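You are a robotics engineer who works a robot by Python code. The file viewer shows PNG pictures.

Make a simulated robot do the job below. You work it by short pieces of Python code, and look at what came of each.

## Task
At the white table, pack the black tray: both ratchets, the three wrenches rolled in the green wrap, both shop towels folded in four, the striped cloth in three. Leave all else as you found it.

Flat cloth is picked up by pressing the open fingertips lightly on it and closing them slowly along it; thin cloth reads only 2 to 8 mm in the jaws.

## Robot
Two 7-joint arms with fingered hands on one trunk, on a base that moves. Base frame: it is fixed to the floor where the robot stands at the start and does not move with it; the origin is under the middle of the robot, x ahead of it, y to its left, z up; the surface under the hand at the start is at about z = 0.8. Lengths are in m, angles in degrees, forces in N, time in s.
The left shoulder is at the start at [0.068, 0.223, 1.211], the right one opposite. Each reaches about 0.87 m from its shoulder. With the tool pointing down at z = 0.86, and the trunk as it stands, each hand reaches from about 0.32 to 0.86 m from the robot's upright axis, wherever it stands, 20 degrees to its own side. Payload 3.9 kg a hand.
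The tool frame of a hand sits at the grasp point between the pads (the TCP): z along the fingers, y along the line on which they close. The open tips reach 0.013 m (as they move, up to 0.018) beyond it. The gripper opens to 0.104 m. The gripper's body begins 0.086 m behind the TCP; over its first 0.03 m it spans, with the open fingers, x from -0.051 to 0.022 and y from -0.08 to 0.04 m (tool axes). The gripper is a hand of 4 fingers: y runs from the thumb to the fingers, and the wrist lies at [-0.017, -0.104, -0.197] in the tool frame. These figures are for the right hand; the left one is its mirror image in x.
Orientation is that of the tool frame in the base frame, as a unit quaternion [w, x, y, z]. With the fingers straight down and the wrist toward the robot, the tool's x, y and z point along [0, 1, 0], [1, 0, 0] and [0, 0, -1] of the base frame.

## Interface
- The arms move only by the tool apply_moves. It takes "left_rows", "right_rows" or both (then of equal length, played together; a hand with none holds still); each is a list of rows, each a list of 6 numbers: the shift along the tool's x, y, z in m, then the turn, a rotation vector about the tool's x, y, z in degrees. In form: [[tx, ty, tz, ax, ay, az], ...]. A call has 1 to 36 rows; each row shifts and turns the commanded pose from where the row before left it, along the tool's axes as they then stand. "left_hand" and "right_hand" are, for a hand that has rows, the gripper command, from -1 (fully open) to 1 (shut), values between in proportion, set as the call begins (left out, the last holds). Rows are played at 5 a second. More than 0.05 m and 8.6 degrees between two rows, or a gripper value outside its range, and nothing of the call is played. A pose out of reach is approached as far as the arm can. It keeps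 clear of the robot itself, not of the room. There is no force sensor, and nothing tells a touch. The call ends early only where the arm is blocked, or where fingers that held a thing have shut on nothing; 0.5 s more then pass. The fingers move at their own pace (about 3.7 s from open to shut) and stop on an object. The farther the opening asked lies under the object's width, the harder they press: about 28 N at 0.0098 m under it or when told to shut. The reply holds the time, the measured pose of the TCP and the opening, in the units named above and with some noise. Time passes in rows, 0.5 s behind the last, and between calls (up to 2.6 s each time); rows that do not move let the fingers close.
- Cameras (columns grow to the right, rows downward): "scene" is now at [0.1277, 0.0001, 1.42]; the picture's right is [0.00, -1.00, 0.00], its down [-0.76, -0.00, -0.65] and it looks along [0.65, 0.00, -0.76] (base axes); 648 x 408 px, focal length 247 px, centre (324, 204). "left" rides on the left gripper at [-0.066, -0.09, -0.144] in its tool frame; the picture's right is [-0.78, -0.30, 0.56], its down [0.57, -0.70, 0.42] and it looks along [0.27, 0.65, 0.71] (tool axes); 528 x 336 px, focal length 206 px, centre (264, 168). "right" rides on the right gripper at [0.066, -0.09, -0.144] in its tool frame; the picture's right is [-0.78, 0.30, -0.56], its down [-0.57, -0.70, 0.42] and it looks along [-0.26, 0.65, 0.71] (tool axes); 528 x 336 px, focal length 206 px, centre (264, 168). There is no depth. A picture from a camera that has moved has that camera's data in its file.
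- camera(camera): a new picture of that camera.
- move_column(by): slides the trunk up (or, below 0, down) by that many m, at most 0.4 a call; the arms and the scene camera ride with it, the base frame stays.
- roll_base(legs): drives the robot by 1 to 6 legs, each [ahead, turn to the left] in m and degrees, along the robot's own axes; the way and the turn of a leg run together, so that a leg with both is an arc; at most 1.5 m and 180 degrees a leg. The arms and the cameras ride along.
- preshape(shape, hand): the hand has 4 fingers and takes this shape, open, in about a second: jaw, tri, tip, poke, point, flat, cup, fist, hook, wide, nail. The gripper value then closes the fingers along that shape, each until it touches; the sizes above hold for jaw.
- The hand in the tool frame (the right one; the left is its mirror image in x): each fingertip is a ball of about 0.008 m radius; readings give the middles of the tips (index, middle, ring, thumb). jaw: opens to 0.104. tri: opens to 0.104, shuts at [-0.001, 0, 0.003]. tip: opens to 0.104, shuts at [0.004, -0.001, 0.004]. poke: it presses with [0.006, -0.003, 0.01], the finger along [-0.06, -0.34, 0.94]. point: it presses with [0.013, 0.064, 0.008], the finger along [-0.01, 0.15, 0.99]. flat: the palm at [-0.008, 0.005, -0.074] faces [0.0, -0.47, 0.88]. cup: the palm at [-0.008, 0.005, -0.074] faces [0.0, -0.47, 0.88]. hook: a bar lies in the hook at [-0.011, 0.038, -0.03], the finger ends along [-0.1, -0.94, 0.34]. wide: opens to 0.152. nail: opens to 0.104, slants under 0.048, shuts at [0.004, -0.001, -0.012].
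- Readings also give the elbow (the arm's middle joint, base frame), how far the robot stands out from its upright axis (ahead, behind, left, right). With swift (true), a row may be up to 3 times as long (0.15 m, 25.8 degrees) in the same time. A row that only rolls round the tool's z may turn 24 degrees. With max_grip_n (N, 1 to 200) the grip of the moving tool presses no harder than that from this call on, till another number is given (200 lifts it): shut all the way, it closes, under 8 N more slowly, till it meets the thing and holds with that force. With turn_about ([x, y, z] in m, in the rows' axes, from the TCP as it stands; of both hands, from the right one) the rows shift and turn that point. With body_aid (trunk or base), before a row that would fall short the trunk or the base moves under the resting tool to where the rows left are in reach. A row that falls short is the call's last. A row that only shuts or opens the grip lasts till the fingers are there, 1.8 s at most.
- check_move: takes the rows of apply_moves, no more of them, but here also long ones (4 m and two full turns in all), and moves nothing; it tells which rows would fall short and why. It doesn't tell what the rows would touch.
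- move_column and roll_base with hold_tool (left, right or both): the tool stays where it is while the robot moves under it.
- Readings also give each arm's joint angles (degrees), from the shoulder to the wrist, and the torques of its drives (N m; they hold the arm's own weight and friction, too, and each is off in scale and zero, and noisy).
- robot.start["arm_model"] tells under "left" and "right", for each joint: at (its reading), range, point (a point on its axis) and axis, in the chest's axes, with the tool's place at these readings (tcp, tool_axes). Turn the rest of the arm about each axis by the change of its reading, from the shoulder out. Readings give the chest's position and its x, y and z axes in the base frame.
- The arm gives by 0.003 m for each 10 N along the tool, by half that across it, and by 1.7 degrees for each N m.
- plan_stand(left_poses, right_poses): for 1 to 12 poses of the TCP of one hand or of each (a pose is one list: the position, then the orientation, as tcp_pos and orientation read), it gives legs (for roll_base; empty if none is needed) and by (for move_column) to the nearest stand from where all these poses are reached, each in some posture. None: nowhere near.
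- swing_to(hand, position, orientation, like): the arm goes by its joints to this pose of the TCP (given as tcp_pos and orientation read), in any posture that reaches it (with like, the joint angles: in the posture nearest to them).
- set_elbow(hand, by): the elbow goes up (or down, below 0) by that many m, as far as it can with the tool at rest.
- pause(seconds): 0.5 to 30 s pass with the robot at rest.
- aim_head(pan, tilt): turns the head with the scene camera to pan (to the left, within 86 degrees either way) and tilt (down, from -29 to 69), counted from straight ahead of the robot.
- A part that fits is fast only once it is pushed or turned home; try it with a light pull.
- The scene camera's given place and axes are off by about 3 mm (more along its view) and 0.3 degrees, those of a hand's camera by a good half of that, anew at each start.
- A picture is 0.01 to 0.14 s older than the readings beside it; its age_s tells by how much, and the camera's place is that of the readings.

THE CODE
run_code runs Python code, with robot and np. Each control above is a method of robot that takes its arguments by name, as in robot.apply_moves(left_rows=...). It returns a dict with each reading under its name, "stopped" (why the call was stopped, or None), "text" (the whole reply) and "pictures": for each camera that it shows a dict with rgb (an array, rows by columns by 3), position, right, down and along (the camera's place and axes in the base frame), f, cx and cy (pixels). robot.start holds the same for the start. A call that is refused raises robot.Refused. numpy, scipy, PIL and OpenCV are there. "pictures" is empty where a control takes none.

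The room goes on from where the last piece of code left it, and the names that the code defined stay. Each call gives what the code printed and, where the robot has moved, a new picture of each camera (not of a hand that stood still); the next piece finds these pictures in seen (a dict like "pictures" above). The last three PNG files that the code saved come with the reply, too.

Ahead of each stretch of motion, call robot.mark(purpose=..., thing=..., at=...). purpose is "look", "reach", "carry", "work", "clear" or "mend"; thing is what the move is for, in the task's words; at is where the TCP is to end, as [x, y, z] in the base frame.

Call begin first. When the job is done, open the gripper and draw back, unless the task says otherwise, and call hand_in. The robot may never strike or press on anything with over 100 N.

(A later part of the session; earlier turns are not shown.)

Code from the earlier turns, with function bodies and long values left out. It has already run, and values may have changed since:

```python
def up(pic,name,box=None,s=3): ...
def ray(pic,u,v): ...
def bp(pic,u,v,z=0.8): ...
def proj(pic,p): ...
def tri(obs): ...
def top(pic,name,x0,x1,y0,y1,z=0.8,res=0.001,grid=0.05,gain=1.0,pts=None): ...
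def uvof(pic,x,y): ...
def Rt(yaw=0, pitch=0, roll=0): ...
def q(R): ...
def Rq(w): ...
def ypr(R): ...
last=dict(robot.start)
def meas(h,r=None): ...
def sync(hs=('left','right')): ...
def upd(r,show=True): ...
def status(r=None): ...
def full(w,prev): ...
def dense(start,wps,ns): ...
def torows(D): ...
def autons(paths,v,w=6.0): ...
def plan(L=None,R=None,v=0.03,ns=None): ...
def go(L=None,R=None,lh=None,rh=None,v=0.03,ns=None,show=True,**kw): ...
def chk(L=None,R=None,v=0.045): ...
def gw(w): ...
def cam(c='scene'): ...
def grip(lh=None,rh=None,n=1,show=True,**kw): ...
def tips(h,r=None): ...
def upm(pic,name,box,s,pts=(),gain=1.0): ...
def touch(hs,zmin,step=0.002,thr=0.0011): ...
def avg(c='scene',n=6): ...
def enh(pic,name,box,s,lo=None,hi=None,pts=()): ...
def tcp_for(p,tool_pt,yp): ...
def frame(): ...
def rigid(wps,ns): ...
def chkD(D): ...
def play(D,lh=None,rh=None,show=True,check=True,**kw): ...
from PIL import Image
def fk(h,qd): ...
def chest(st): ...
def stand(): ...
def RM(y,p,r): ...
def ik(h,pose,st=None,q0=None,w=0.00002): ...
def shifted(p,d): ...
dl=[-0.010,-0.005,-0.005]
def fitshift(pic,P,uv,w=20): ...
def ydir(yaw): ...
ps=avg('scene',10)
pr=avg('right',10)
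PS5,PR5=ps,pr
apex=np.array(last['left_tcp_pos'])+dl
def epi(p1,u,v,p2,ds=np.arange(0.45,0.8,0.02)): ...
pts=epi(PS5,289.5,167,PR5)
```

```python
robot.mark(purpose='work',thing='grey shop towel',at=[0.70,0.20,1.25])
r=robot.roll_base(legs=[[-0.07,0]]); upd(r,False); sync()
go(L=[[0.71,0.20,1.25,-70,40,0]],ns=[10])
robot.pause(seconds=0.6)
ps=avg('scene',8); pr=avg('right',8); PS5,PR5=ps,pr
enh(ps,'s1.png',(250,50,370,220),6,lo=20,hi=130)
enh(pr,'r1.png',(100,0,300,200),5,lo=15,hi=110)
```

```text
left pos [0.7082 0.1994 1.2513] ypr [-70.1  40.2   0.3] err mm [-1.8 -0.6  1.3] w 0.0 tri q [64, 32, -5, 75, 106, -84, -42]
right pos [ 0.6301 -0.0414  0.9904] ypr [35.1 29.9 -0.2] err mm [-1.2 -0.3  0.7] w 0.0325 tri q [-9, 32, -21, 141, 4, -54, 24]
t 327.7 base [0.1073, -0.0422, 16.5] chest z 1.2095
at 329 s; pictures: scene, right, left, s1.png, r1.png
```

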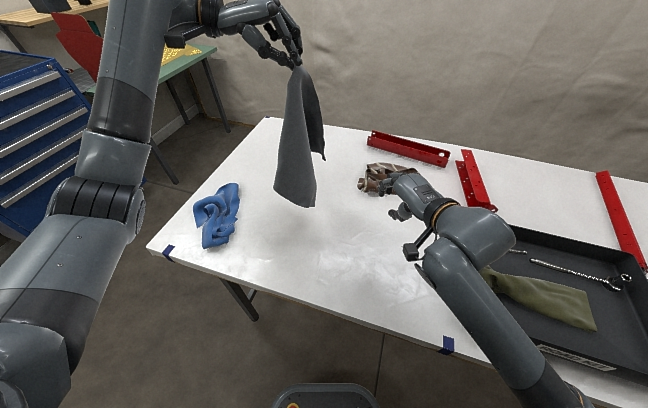

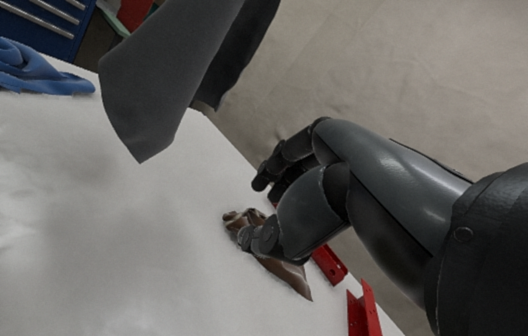

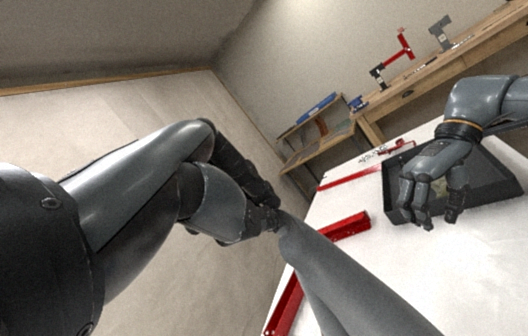

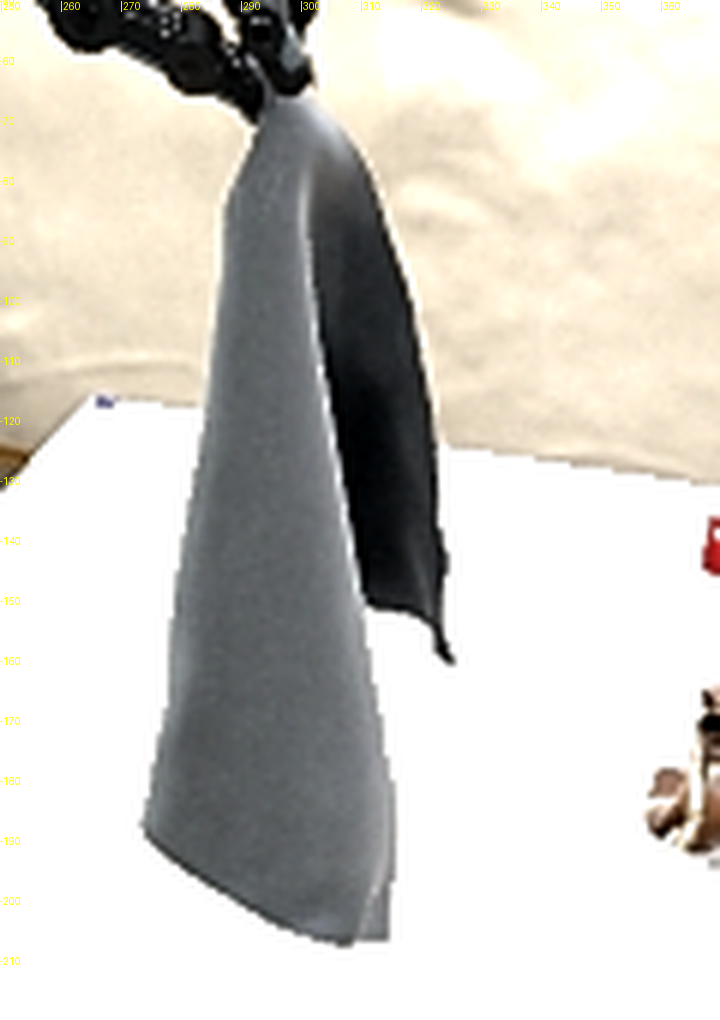

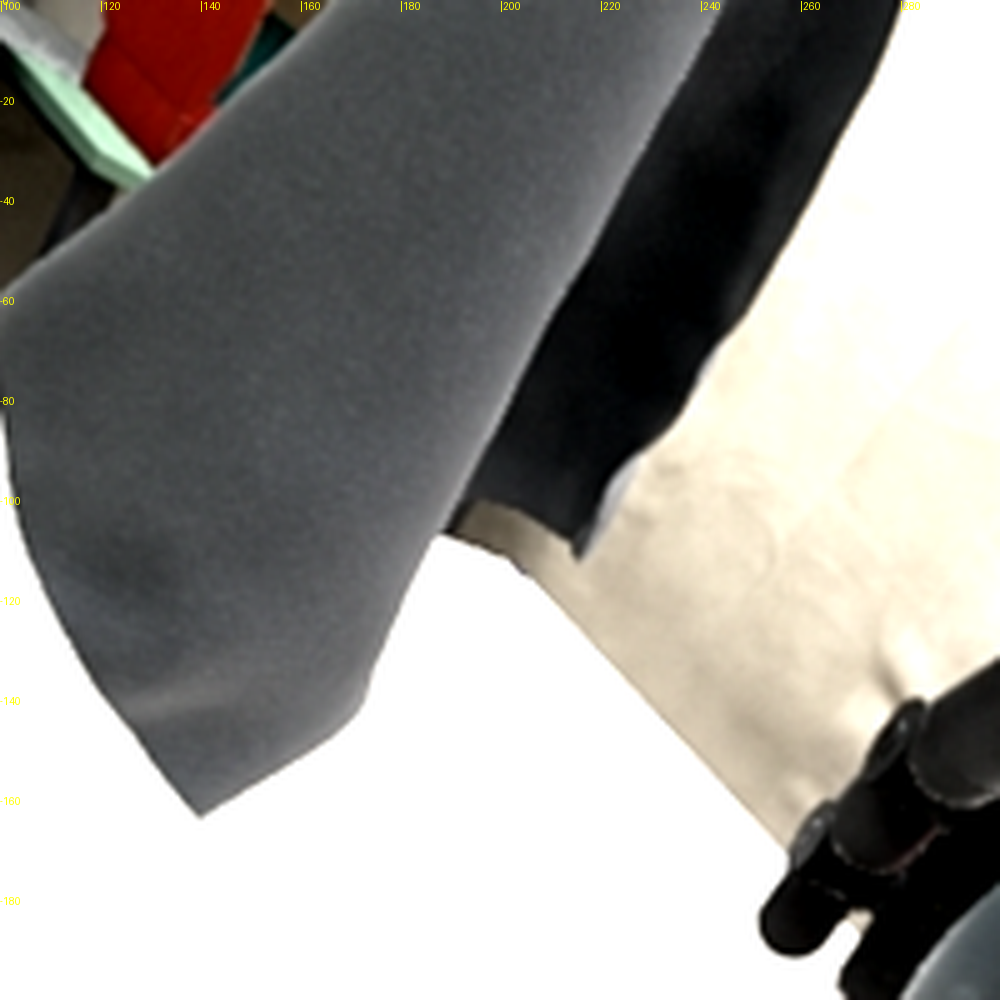

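```python
apex=np.array(last['left_tcp_pos'])+dl
for nm,a,b in [('S2',(325.5,160.5),(215.5,112)),('bottom',(314.5,206.5),(139.5,163)),('bottom2',(308,207.5),(139.5,163))]:
    P,res=tri([(PS5,*a),(PR5,*b)]); print(nm,P,np.round(res,1).tolist(),'dist',np.linalg.norm(P-apex).round(3))
def match(p1,uv,p2,poly,rng=(0.3,0.9)):
    o=np.array(p1['position']); d=ray(p1,*uv); d=d[1] if isinstance(d,tuple) else d; d=np.array(d)/np.linalg.norm(d)
    poly=np.array(poly,float); dense=np.concatenate([np.linspace(poly[i],poly[i+1],30) for i in range(len(poly)-1)])
    best=min(((np.min(np.linalg.norm(dense-proj(p2,o+s*d),axis=1)),s) for s in np.arange(*rng,0.001)))
    return o+best[1]*d,round(best[0],1)
edge=[(215.5,112),(227,91),(236,83),(243,70),(250,62),(265,35),(279,0)]
for uv in [(323.5,155),(324,145),(323,135),(322,120)]: print(uv,match(PS5,uv,PR5,edge))
low=[(215.5,112),(213,108),(203,102),(195,100),(190,106)]
for uv in [(322,154),(318,152),(312,151)]: print(uv,match(PS5,uv,PR5,low))
enh(PS5,'s1.png',(300,125,340,170),20,lo=10,hi=130)
enh(PR5,'r1.png',(180,50,270,125),10,lo=5,hi=90)
```

```text
S2 [0.7364 0.143  0.9865] [[0.3, -0.2], [-0.6, -0.0]] dist 0.268
bottom [0.6783 0.1593 0.8549] [[0.3, -0.7], [-1.6, 0.4]] dist 0.394
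bottom2 [0.6953 0.1843 0.8299] [[1.1, -2.3], [-5.2, 1.1]] dist 0.417
(323.5, 155) (array([0.7483, 0.1529, 0.9932]), np.float64(0.1))
(324, 145) (array([0.7424, 0.1497, 1.0309]), np.float64(0.2))
(323, 135) (array([0.749 , 0.1544, 1.056 ]), np.float64(0.0))
(322, 120) (array([0.7511, 0.1574, 1.0963]), np.float64(0.2))
(322, 154) (array([0.7668, 0.1629, 0.9806]), np.float64(2.1))
(318, 152) (array([0.781 , 0.1795, 0.9736]), np.float64(0.0))
(312, 151) (array([0.7817, 0.1981, 0.9726]), np.float64(0.1))
at 329 s; pictures: s1.png, r1.png
```

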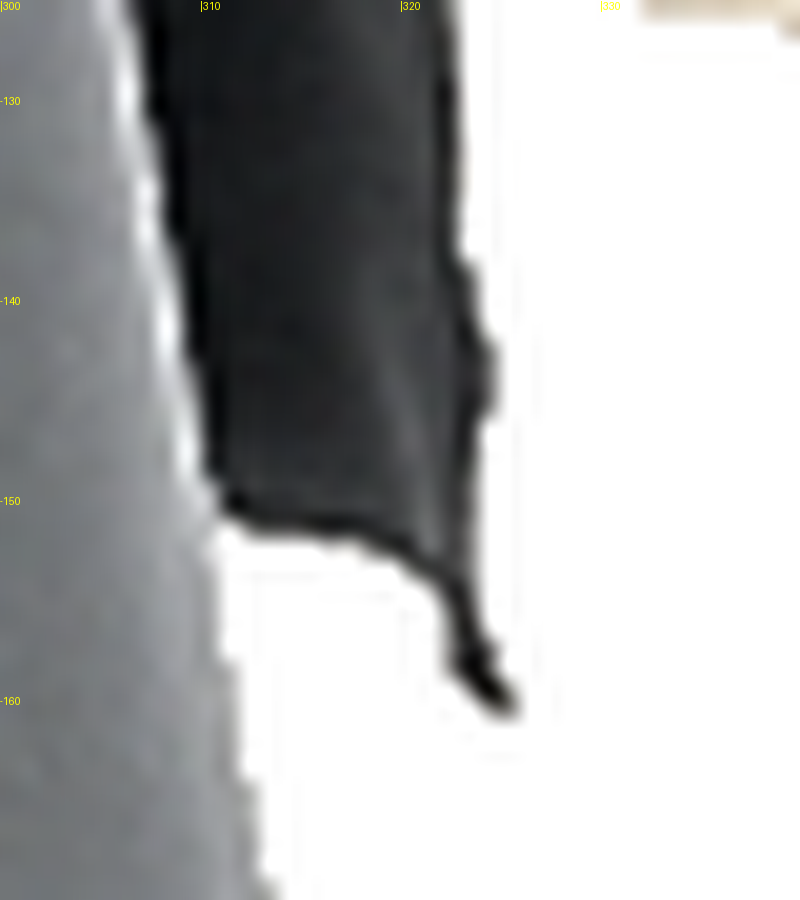

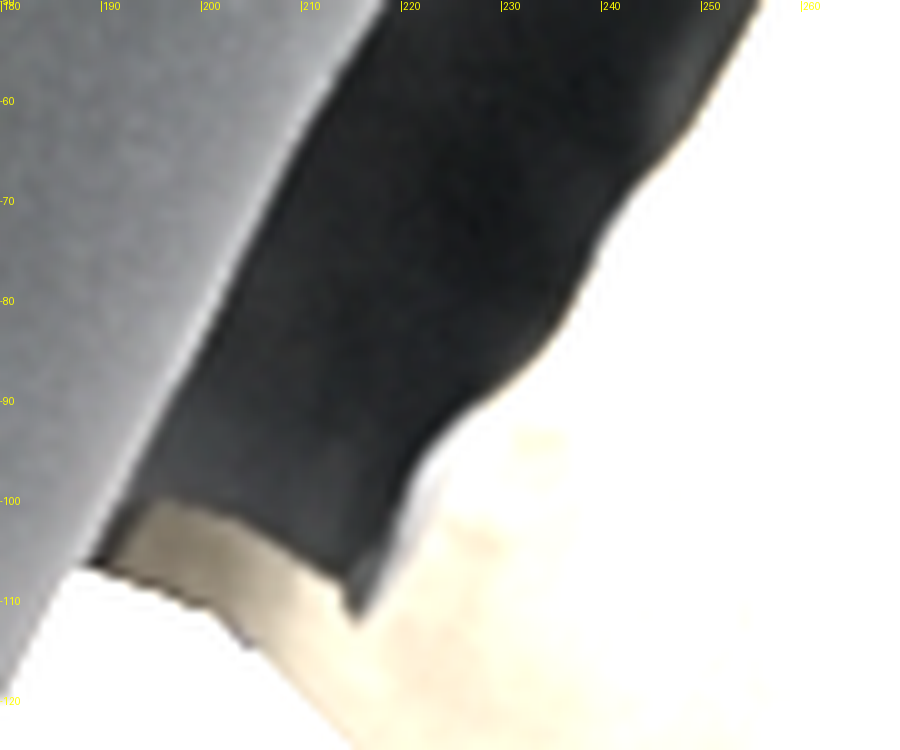

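```python
pre=[0.708,0.10,1.008,-40,0,78]
print(ik('right',pre,q0=[20,20,-30,110,60,-30,0]))
print(chk(R=[[0.66,0.01,1.0,5,22,35],pre,[0.755,0.156,1.003,-40,0,78]]))
print(RM(-40,0,78))
```

```text
([8, 13, -25, 119, 147, 54, -55], 0.0, [0.32, -0.26, 0.93])
every row is in reach
right fingertips at the last pose, as now bent (base frame): [[0.776, 0.145, 1.012], [0.773, 0.142, 0.992], [0.71, 0.115, 0.986], [0.736, 0.174, 1.003]]
None
[[ 0.1336  0.766   0.6287]
 [ 0.1593 -0.6428  0.7493]
 [ 0.9781 -0.     -0.2079]]
at 329 s; pictures: scene
```

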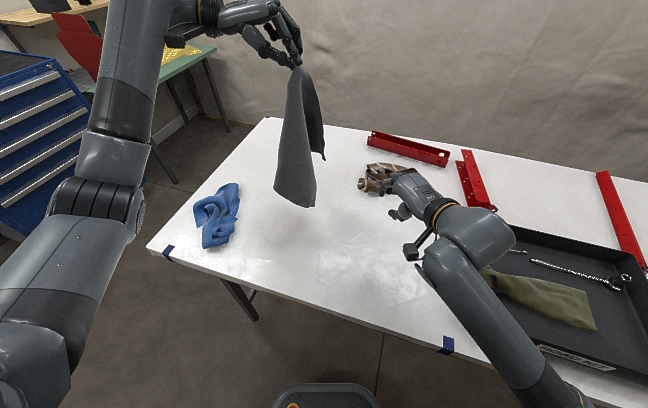

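```python
robot.mark(purpose='reach',thing='grey shop towel',at=pre[:3])
go(R=[[0.66,0.01,1.0,5,22,35],pre],rh=gw(0.04),ns=[7,8])
PR6=avg('right',6); PS6=avg('scene',6); T=tips('right')
enh(PR6,'r1.png',(180,100,400,300),5,lo=5,hi=150,pts=[[0.7364,0.143,0.9865]]+list(T))
enh(PS6,'s1.png',(280,110,380,220),9,lo=10,hi=160,pts=[[0.7364,0.143,0.9865]]+list(T))
```

```text
left pos [0.7084 0.1999 1.251 ] ypr [-70.   40.2   0.3] err mm [-1.6 -0.1  1. ] w 0.0 tri q [64, 32, -5, 75, 106, -84, -42]
right pos [0.7067 0.1003 1.0084] ypr [-39.8  -0.1  78.1] err mm [-1.3  0.3  0.4] w 0.0392 tri q [0, -5, -30, 103, -59, -41, 136]
t 333.1 base [0.1073, -0.0422, 16.5] chest z 1.2096
at 333 s; pictures: scene, right, r1.png, s1.png
```

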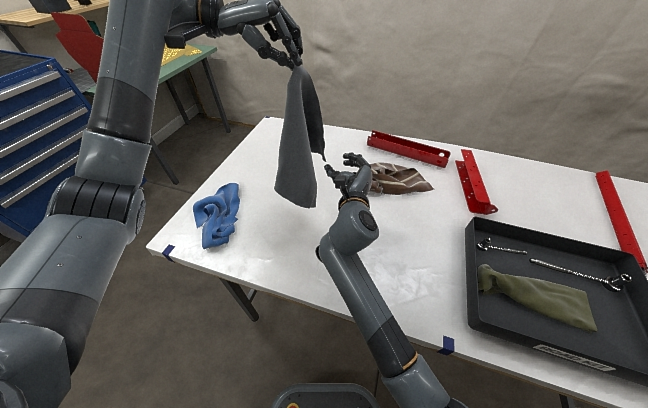

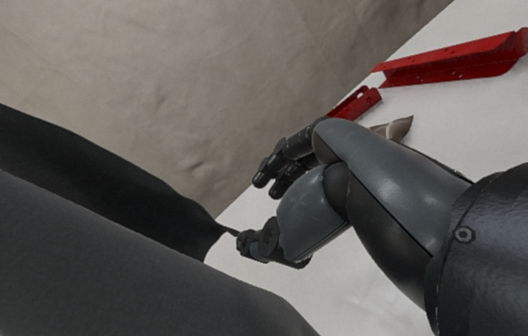

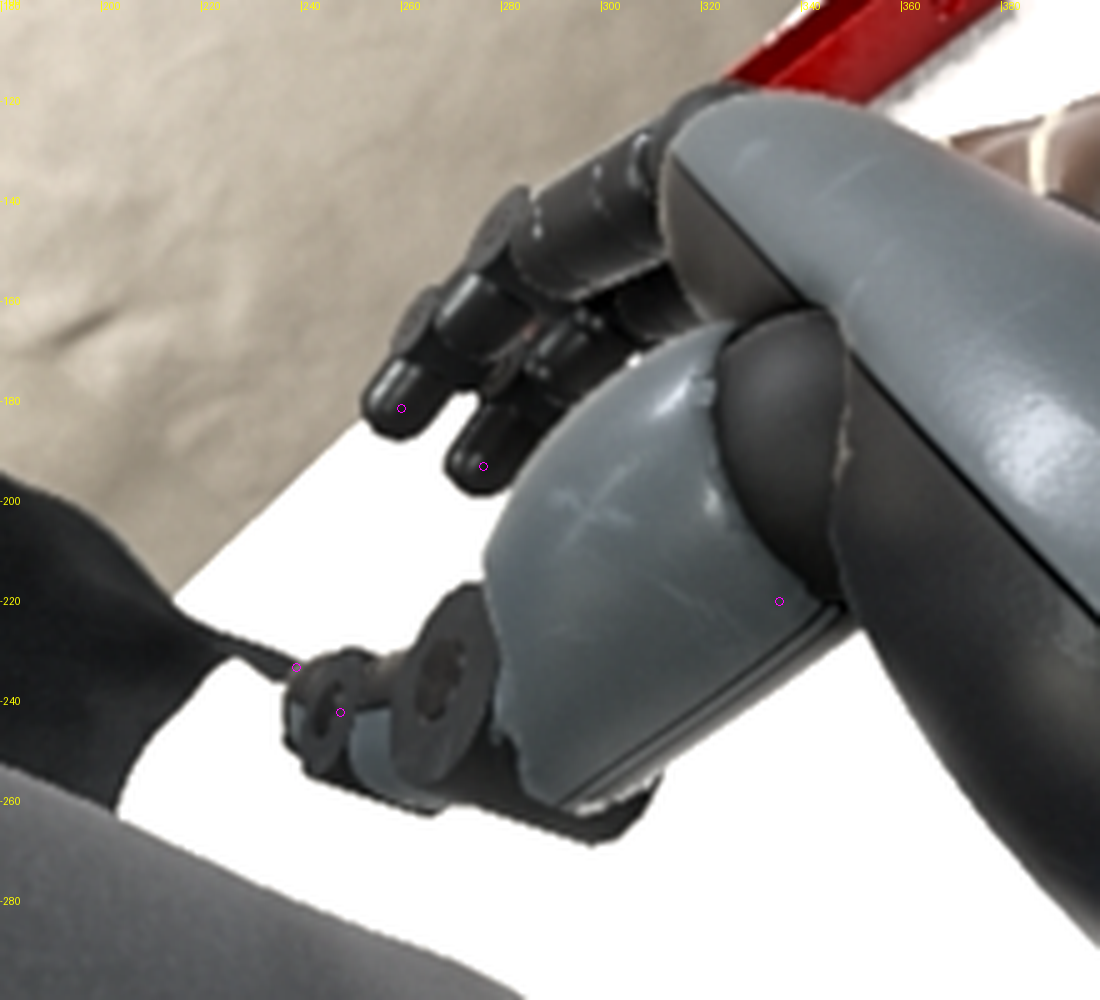

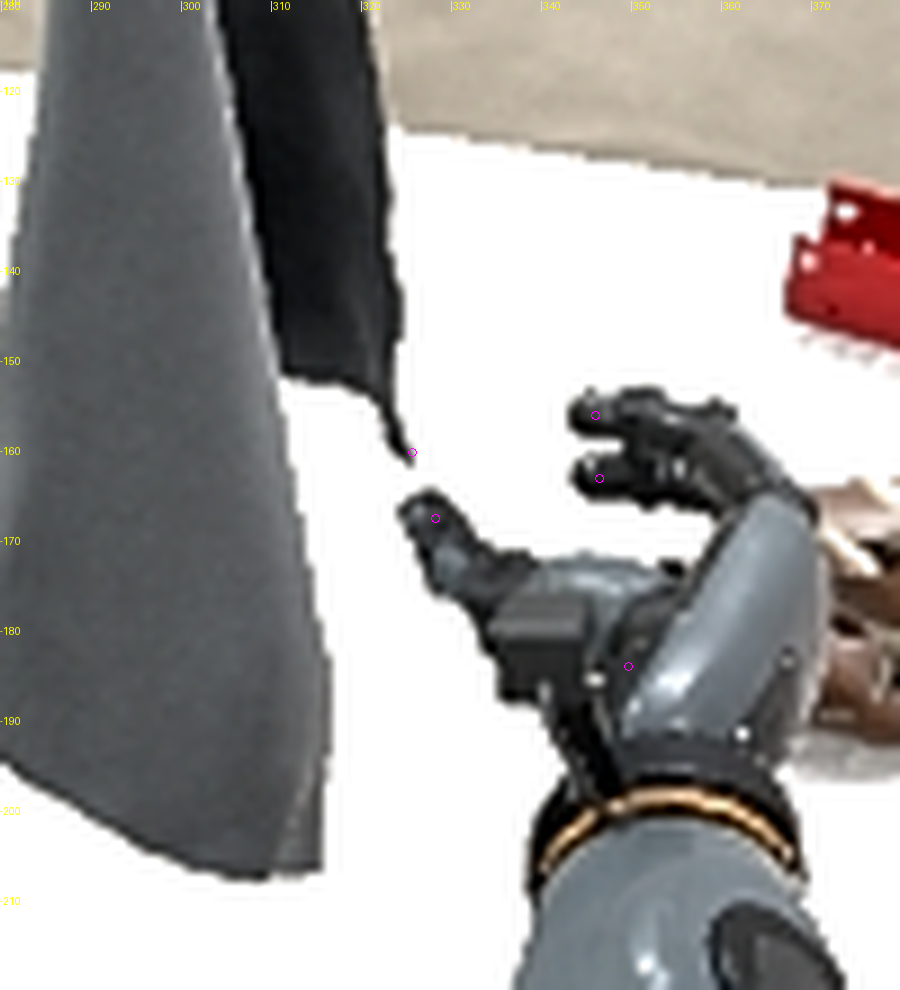

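```python
g=[0.752,0.155,1.000,-40,0,78]
robot.mark(purpose='reach',thing='grey shop towel',at=g[:3])
go(R=[[0.73,0.135,1.004,-40,0,78],g],ns=[2,2])
pr=avg('right',2); enh(pr,'r0.png',(180,100,400,300),5,lo=5,hi=120)
grip(rh=1,n=1,max_grip_n=28)
print(last['right_fingertips'])
pr=avg('right',2); enh(pr,'r1.png',(180,100,400,300),5,lo=5,hi=120)
ps=avg('scene',4); enh(ps,'s1.png',(280,110,380,220),9,lo=10,hi=160)
```

```text
left pos [0.7083 0.1998 1.251 ] ypr [-70.   40.2   0.3] err mm [-1.7 -0.2  1. ] w 0.0 tri q [64, 32, -5, 75, 106, -84, -42]
right pos [0.7507 0.1554 1.0014] ypr [-39.7  -0.   78.1] err mm [-1.3  0.4  1.4] w 0.0392 tri q [16, 1, -34, 88, -57, -47, 149]
t 334.4 base [0.1073, -0.0422, 16.5] chest z 1.2091
left pos [0.7085 0.1996 1.2509] ypr [-70.   40.2   0.3] err mm [-1.5 -0.4  0.9] w 0.0 tri q [64, 32, -5, 75, 106, -84, -42]
right pos [0.7507 0.1553 1.0013] ypr [-39.8  -0.1  78.2] err mm [-1.3  0.3  1.3] w 0.0 tri q [16, 1, -34, 88, -57, -47, 149]
t 337.9 base [0.1073, -0.0422, 16.5] chest z 1.2091
[[0.0068, 0.0078, 0.0047], [-0.0109, -0.0029, 0.0018], [-0.0298, -0.0064, -0.0585], [0.003, -0.0038, 0.0035]]
at 339 s; pictures: scene, right, r0.png, r1.png, s1.png
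```

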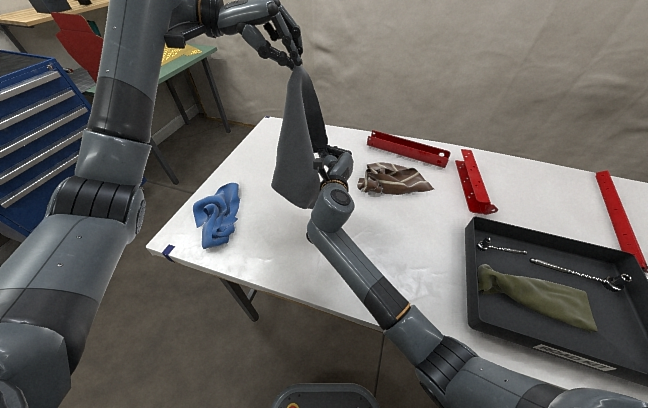

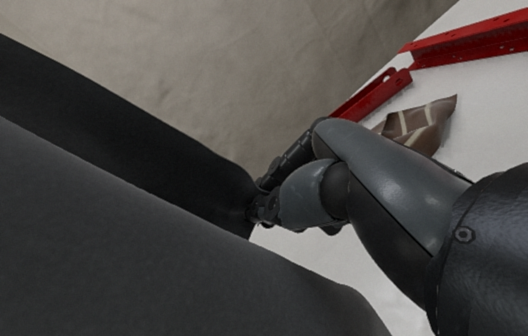

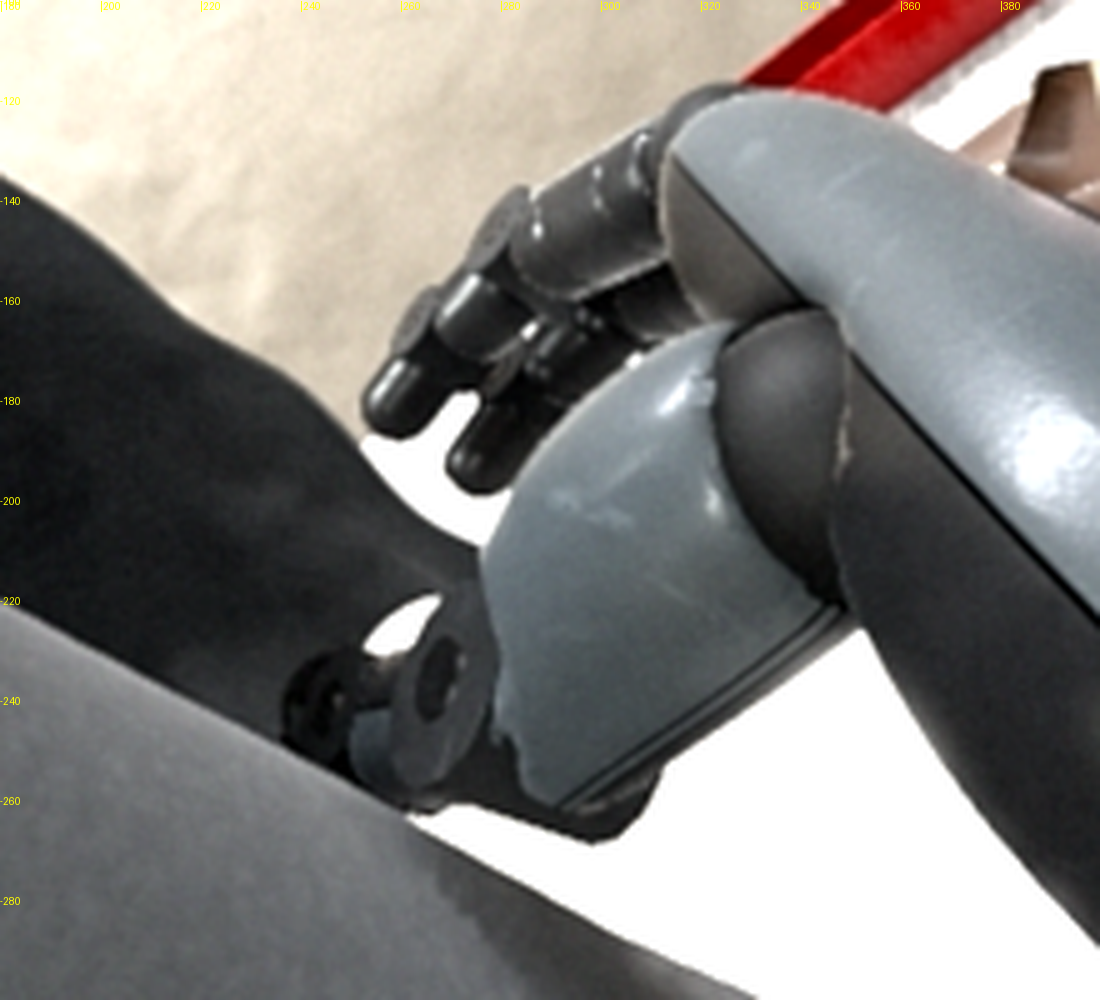

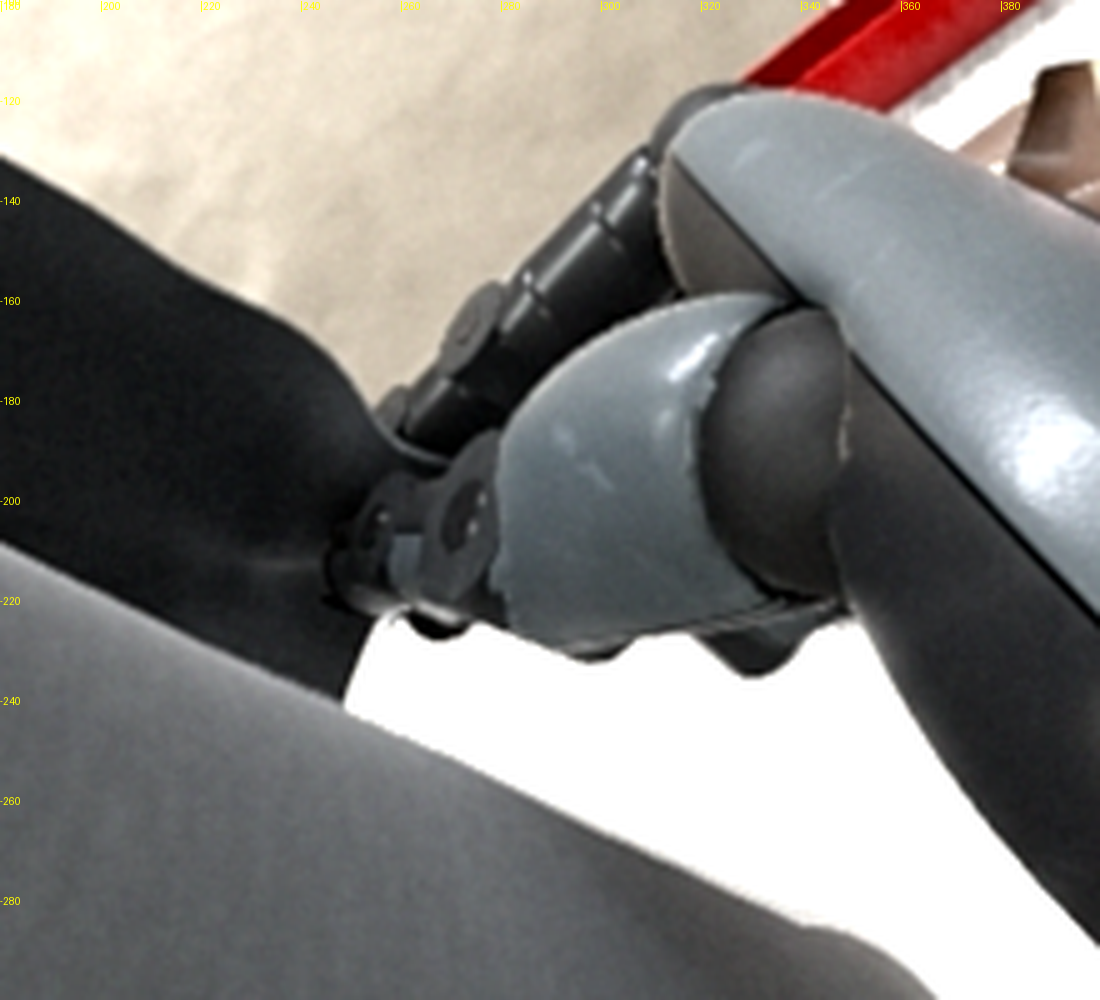

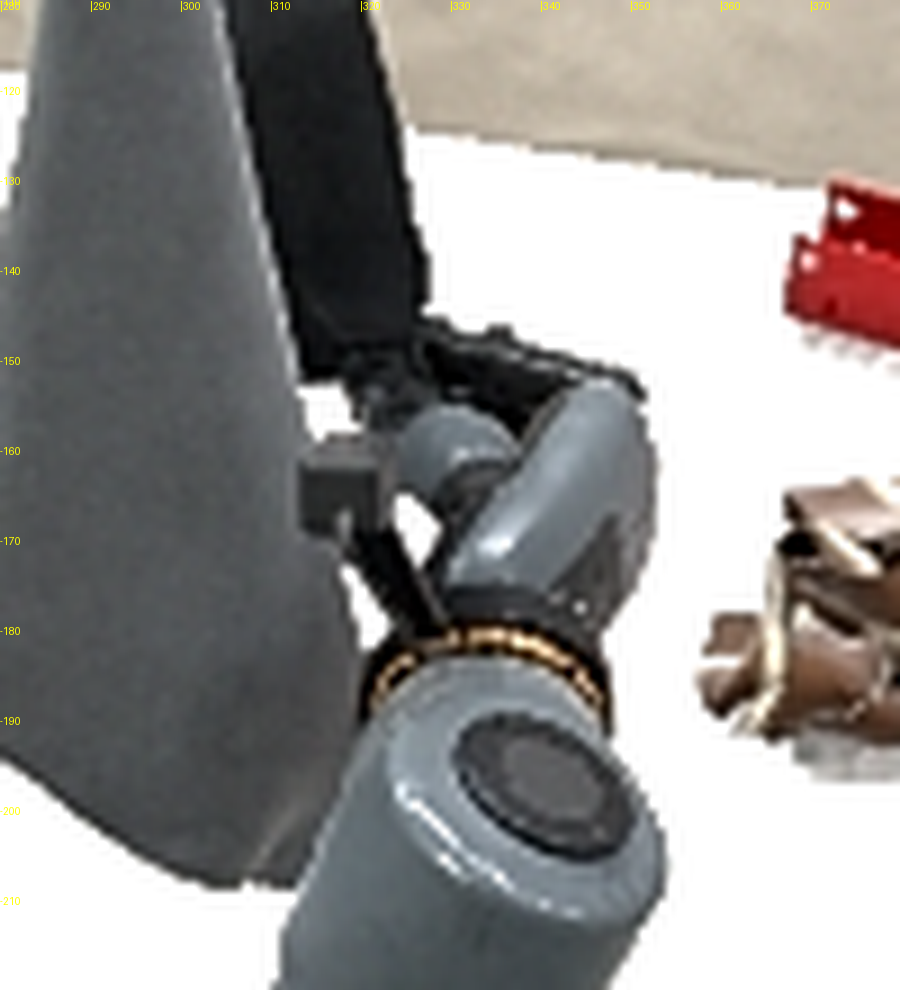

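```python
O=np.array([0.107,-0.042]); PH=16.5
def W(u,v,z,yaw=0,pitch=0,roll=0):
    c,s=np.cos(np.radians(PH)),np.sin(np.radians(PH))
    return [O[0]+u*c-v*s,O[1]+u*s+v*c,z,yaw+PH,pitch,roll]
def UV(p):
    c,s=np.cos(np.radians(PH)),np.sin(np.radians(PH)); d=np.array(p[:2])-O
    return np.array([d[0]*c+d[1]*s,-d[0]*s+d[1]*c,p[2] if len(p)>2 else 0])
DL=np.array([0.009,0.005,0.005,0,0,0])
def WL(*a,**k): return list(np.array(W(*a,**k))+DL)
Ls=[];Rs=[]
for t,lo,ro in [(0.33,[-55,38,0],[-25,8,55]),(0.66,[-38,35,0],[-5,18,28]),(1.0,[-20,32,0],[16.5,30,0])]:
    mid=np.array([0.725,0.175,1.124])*(1-t)+np.array(W(0.57,0.03,1.15)[:3])*t
    a=np.radians(75*(1-t)); hd=np.array([-0.8,0.6,0])*(1-t)+np.array([-0.284,0.959,0])*t; hd/=np.linalg.norm(hd)
    sep=0.248*(np.cos(a)*hd+np.array([0,0,np.sin(a)]))
    Ls.append(list(mid+sep/2+DL[:3])+lo); Rs.append(list(mid-sep/2)+ro)
print(np.round(Ls,3),np.round(Rs,3))
robot.mark(purpose='work',thing='grey shop towel',at=Rs[-1][:3])
go(L=Ls,R=Rs,ns=[5,5,5])
robot.pause(seconds=0.5)
print(last['left_fingertips'],last['right_fingertips'])
ps=avg('scene',4); enh(ps,'s1.png',(200,60,440,300),4,lo=10,hi=180)
```

```text
[[  0.655   0.231   1.233 -55.     38.      0.   ]
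 [  0.627   0.261   1.2   -38.     35.      0.   ]
 [  0.619   0.273   1.155 -20.     32.      0.   ]] [[  0.751   0.107   1.037 -25.      8.     55.   ]
 [  0.726   0.06    1.088  -5.     18.     28.   ]
 [  0.68    0.03    1.15   16.5    30.      0.   ]]
left pos [0.618  0.2711 1.1559] ypr [-19.8  32.3  -0.1] err mm [-0.8 -1.4  0.9] w 0.0 tri q [23, 48, -5, 131, 56, -61, 13]
right pos [0.6782 0.0303 1.1506] ypr [16.4 30.   0.2] err mm [-2.   0.5  0.6] w 0.0 tri q [40, 40, -36, 133, 5, -93, 58]
t 342.8 base [0.1073, -0.0422, 16.5] chest z 1.2096
[[-0.0075, 0.0035, 0.0039], [0.0104, 0.0018, 0.0031], [0.0309, -0.0047, -0.0639], [0.0013, -0.0097, 0.0031]] [[0.0077, 0.0096, 0.0061], [-0.0111, -0.0099, -0.0031], [-0.0293, -0.0055, -0.0641], [0.0022, -0.0027, 0.0024]]
at 345 s; pictures: scene, right, left, s1.png
```

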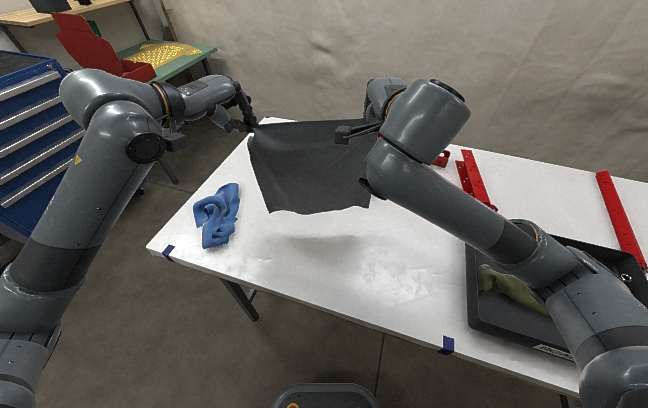

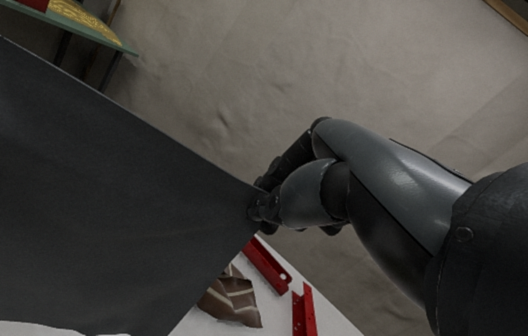

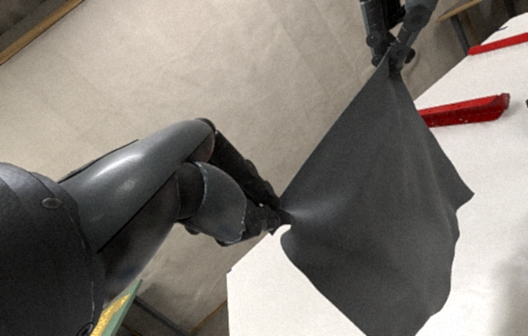

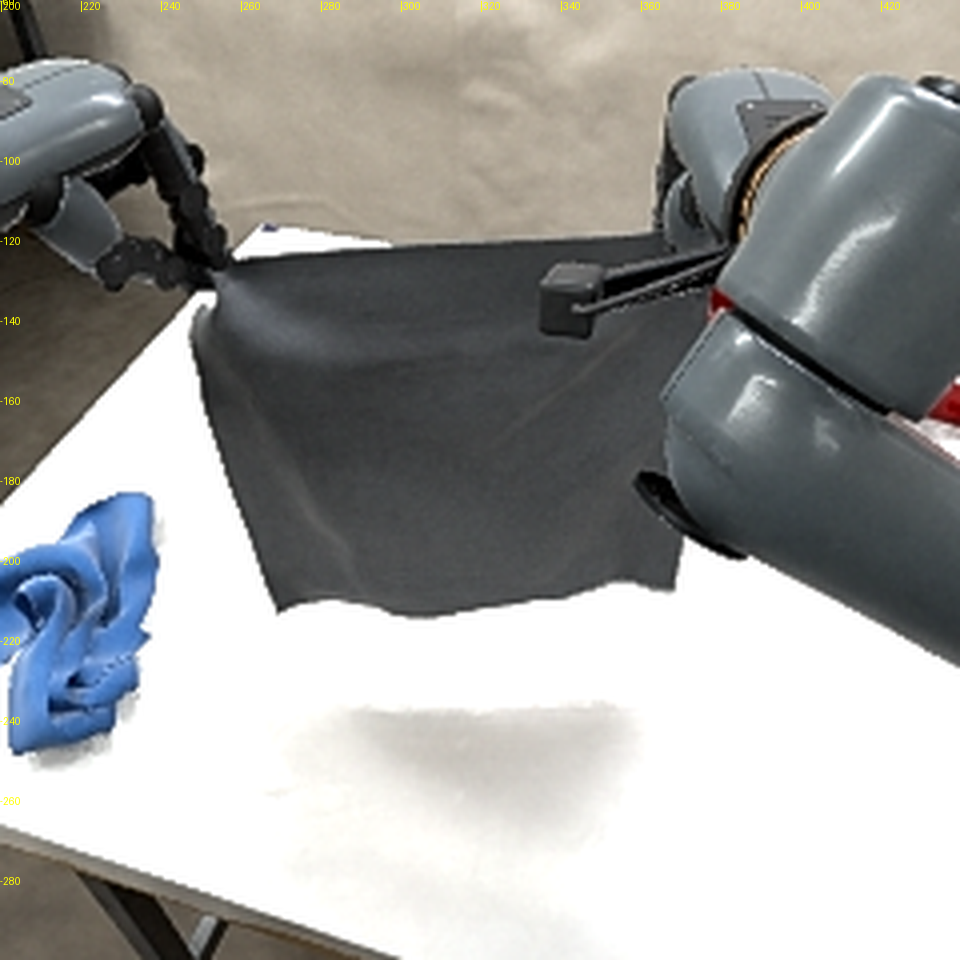

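```python
ps=avg('scene',4); pl=avg('left',4)
P,res=tri([(ps,368.5,207.5),(shifted(pl,dl),473,194)]); print(P,UV(P),res, UV(meas('right')[0]) if False else UV(last['right_tcp_pos']))
for z in (0.86,0.875,0.89): print(z,UV(bp(ps,269,212.5,z)),UV(bp(ps,368.5,207.5,z)),UV(bp(ps,315,213,z)))
vc=0.045; hs=0.1255
def pair(u,z,pl_=30,pr_=30,vc=vc,hs=hs,yl=-36,yr=0):
    return WL(u,vc+hs,z,yl,pl_,0),W(u,vc-hs,z,yr,pr_,0)
way=[pair(0.515,1.09,28,28),pair(0.56,1.035,22,22),pair(0.66,0.955,14,14),pair(0.755,0.905,8,8)]
print(chk(L=[w[0] for w in way],R=[w[1] for w in way]))
```

```text
[0.6885 0.0038 0.8872] [ 0.5706 -0.1213  0.8872] [array([-0.1,  0.3]), array([-0.6, -0.4])] [ 0.5682 -0.0929  1.1506]
0.86 [0.5749 0.1626 0.86  ] [ 0.5945 -0.1281  0.86  ] [0.5734 0.0292 0.86  ]
0.875 [0.5629 0.1583 0.875 ] [ 0.582  -0.1246  0.875 ] [0.5614 0.0285 0.875 ]
0.89 [0.5509 0.154  0.89  ] [ 0.5695 -0.1211  0.89  ] [0.5495 0.0277 0.89  ]
every row is in reach
left fingertips at the last pose, as now bent (base frame): [[0.792, 0.332, 0.908], [0.796, 0.35, 0.908], [0.787, 0.373, 0.974], [0.782, 0.344, 0.907]]
right fingertips at the last pose, as now bent (base frame): [[0.86, 0.106, 0.901], [0.846, 0.082, 0.906], [0.848, 0.063, 0.969], [0.85, 0.097, 0.903]]
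None
at 345 s; pictures: scene
```

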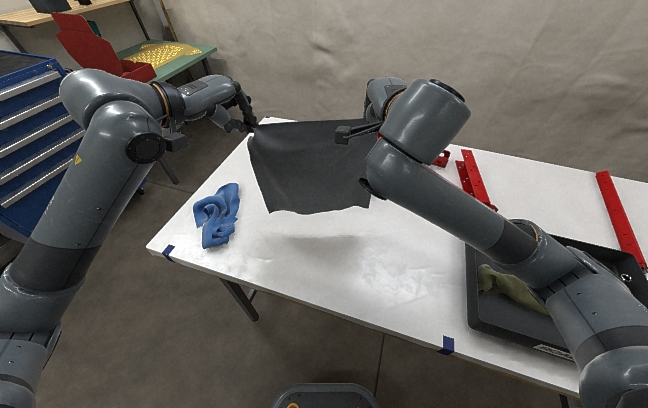

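```python
way=[pair(0.515,1.08,28,28),pair(0.56,1.03,22,22),pair(0.66,0.95,14,14),pair(0.755,0.90,8,8)]
robot.mark(purpose='work',thing='grey shop towel',at=way[-1][1][:3])
go(L=[w[0] for w in way],R=[w[1] for w in way],ns=[5,3,5,5])
ps=avg('scene',4)
def topuv(pic,name,u0,u1,v0,v1,z=0.802,res=0.0005,gain=1.0,grid=0.05,lo=0,hi=255,pts=()):
    import cv2
    from PIL import ImageDraw
    uu=np.arange(u1,u0,-res); vv=np.arange(v1,v0,-res); V,U=np.meshgrid(vv,uu)
    c,s=np.cos(np.radians(PH)),np.sin(np.radians(PH))
    X=np.stack([O[0]+U*c-V*s,O[1]+U*s+V*c,np.full_like(U,z)],-1)-np.array(pic['position'])
    d=X@np.array(pic['along']); d=np.where(d>1e-3,d,1e-3)
    mx=(X@np.array(pic['right']))/d*pic['f']+pic['cx']-0.5; my=(X@np.array(pic['down']))/d*pic['f']+pic['cy']-0.5
    im=cv2.remap(np.asarray(pic['rgb'],np.float32),mx.astype(np.float32),my.astype(np.float32),cv2.INTER_CUBIC)
    im=Image.fromarray(np.clip((im-lo)/(hi-lo)*255*gain,0,255).astype(np.uint8)); dr=ImageDraw.Draw(im,'RGBA')
    for g in np.arange(np.ceil(u0/grid)*grid,u1,grid):
        y=(u1-g)/res; dr.line([(0,y),(im.width,y)],fill=(0,200,255,70)); dr.text((2,y),'%.2f'%g,fill=(255,0,0,255))
    for g in np.arange(np.ceil(v0/grid)*grid,v1,grid):
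        x=(v1-g)/res; dr.line([(x,0),(x,im.height)],fill=(0,200,255,70)); dr.text((x+2,2),'%.2f'%g,fill=(255,0,0,255))
    for p in pts:
        a=UV(p); x,y=(v1-a[1])/res,(u1-a[0])/res; dr.ellipse([x-4,y-4,x+4,y+4],outline=(255,0,255,255))
    im.save(name)
topuv(ps,'t.png',0.42,0.85,-0.2,0.3,hi=200)
```

```text
left pos [0.7911 0.338  0.9055] ypr [-19.7   8.1  -0.1] err mm [-0.4 -2.9  0.5] w 0.0 tri q [50, 31, -31, 63, 60, -53, -16]
right pos [0.8509 0.0969 0.902 ] ypr [16.7  8.3 -0.1] err mm [-2.9  1.7  2. ] w 0.0 tri q [51, 24, -48, 70, 18, -60, 53]
t 349.1 base [0.1073, -0.0422, 16.5] chest z 1.2098
at 349 s; pictures: scene, right, left, t.png
```

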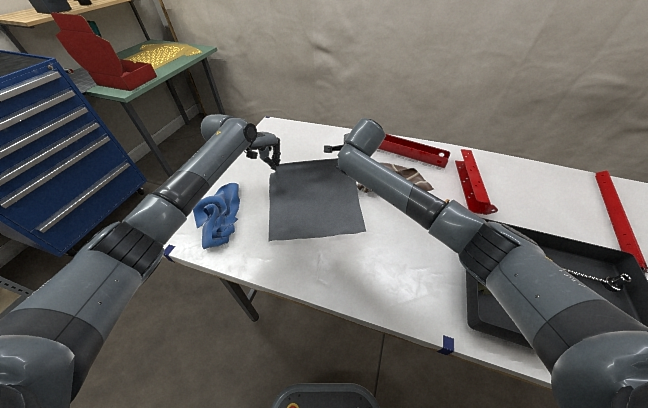

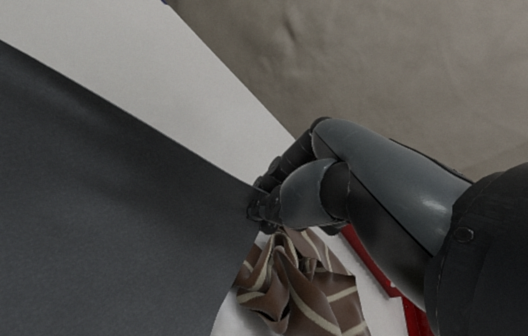

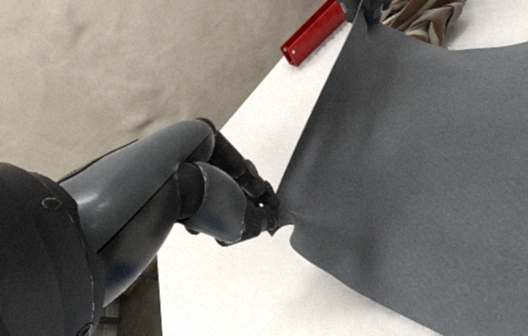

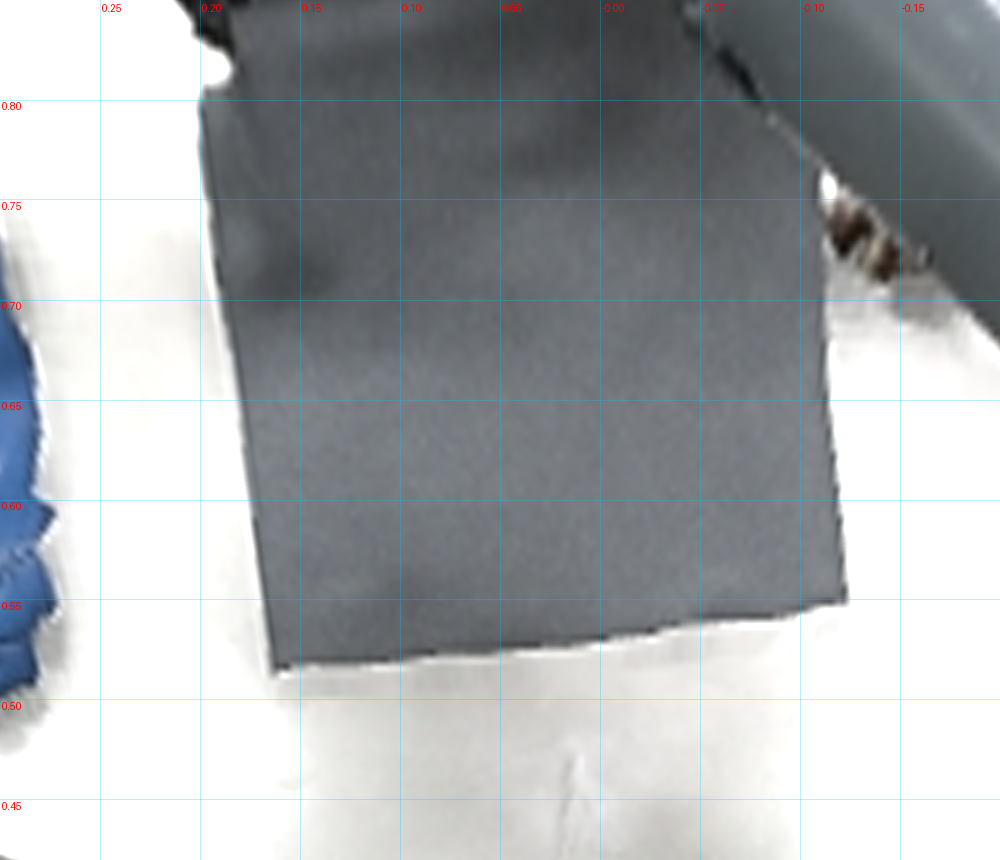

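```python
def pairF(cL,cR,du,z,pl_,pr_,yl=-29,yr=7,ang=7):
    e=np.array([np.cos(np.radians(ang)),np.sin(np.radians(ang))])
    a=np.array(cL)+du*e; b=np.array(cR)+du*e
    return WL(a[0],a[1],z,yl,pl_,0),W(b[0],b[1],z,yr,pr_,0)
cL=(0.519,0.148); cR=(0.555,-0.101)
way=[pairF(cL,cR,0.165,0.912,12,12,-33,3),pairF(cL,cR,0.095,0.895,18,18),pairF(cL,cR,0.04,0.862,25,25),pairF(cL,cR,0.012,0.838,30,30)]
robot.mark(purpose='work',thing='grey shop towel',at=way[-1][1][:3])
go(L=[w[0] for w in way],R=[w[1] for w in way],ns=[3,3,3,3])
ps=avg('scene',4); pl=avg('left',4); pr=avg('right',4)
topuv(ps,'t.png',0.42,0.78,-0.2,0.26,hi=200)
enh(pl,'l1.png',(200,60,528,336),3,lo=10,hi=200)
enh(pr,'r1.png',(0,60,330,336),3,lo=10,hi=160)
```

```text
left pos [0.5825 0.2554 0.8442] ypr [-12.5  30.1  -0.1] err mm [-0.1 -1.7  1.2] w 0.0 tri q [-8, 34, -25, 117, 20, -26, 7]
right pos [0.6768 0.025  0.8392] ypr [23.9 30.2 -0.3] err mm [-2.   1.4  1.2] w 0.0 tri q [8, 37, -48, 106, -35, -45, 76]
t 352.1 base [0.1073, -0.0422, 16.5] chest z 1.2091
at 352 s; pictures: scene, right, left, t.png, l1.png, r1.png
```

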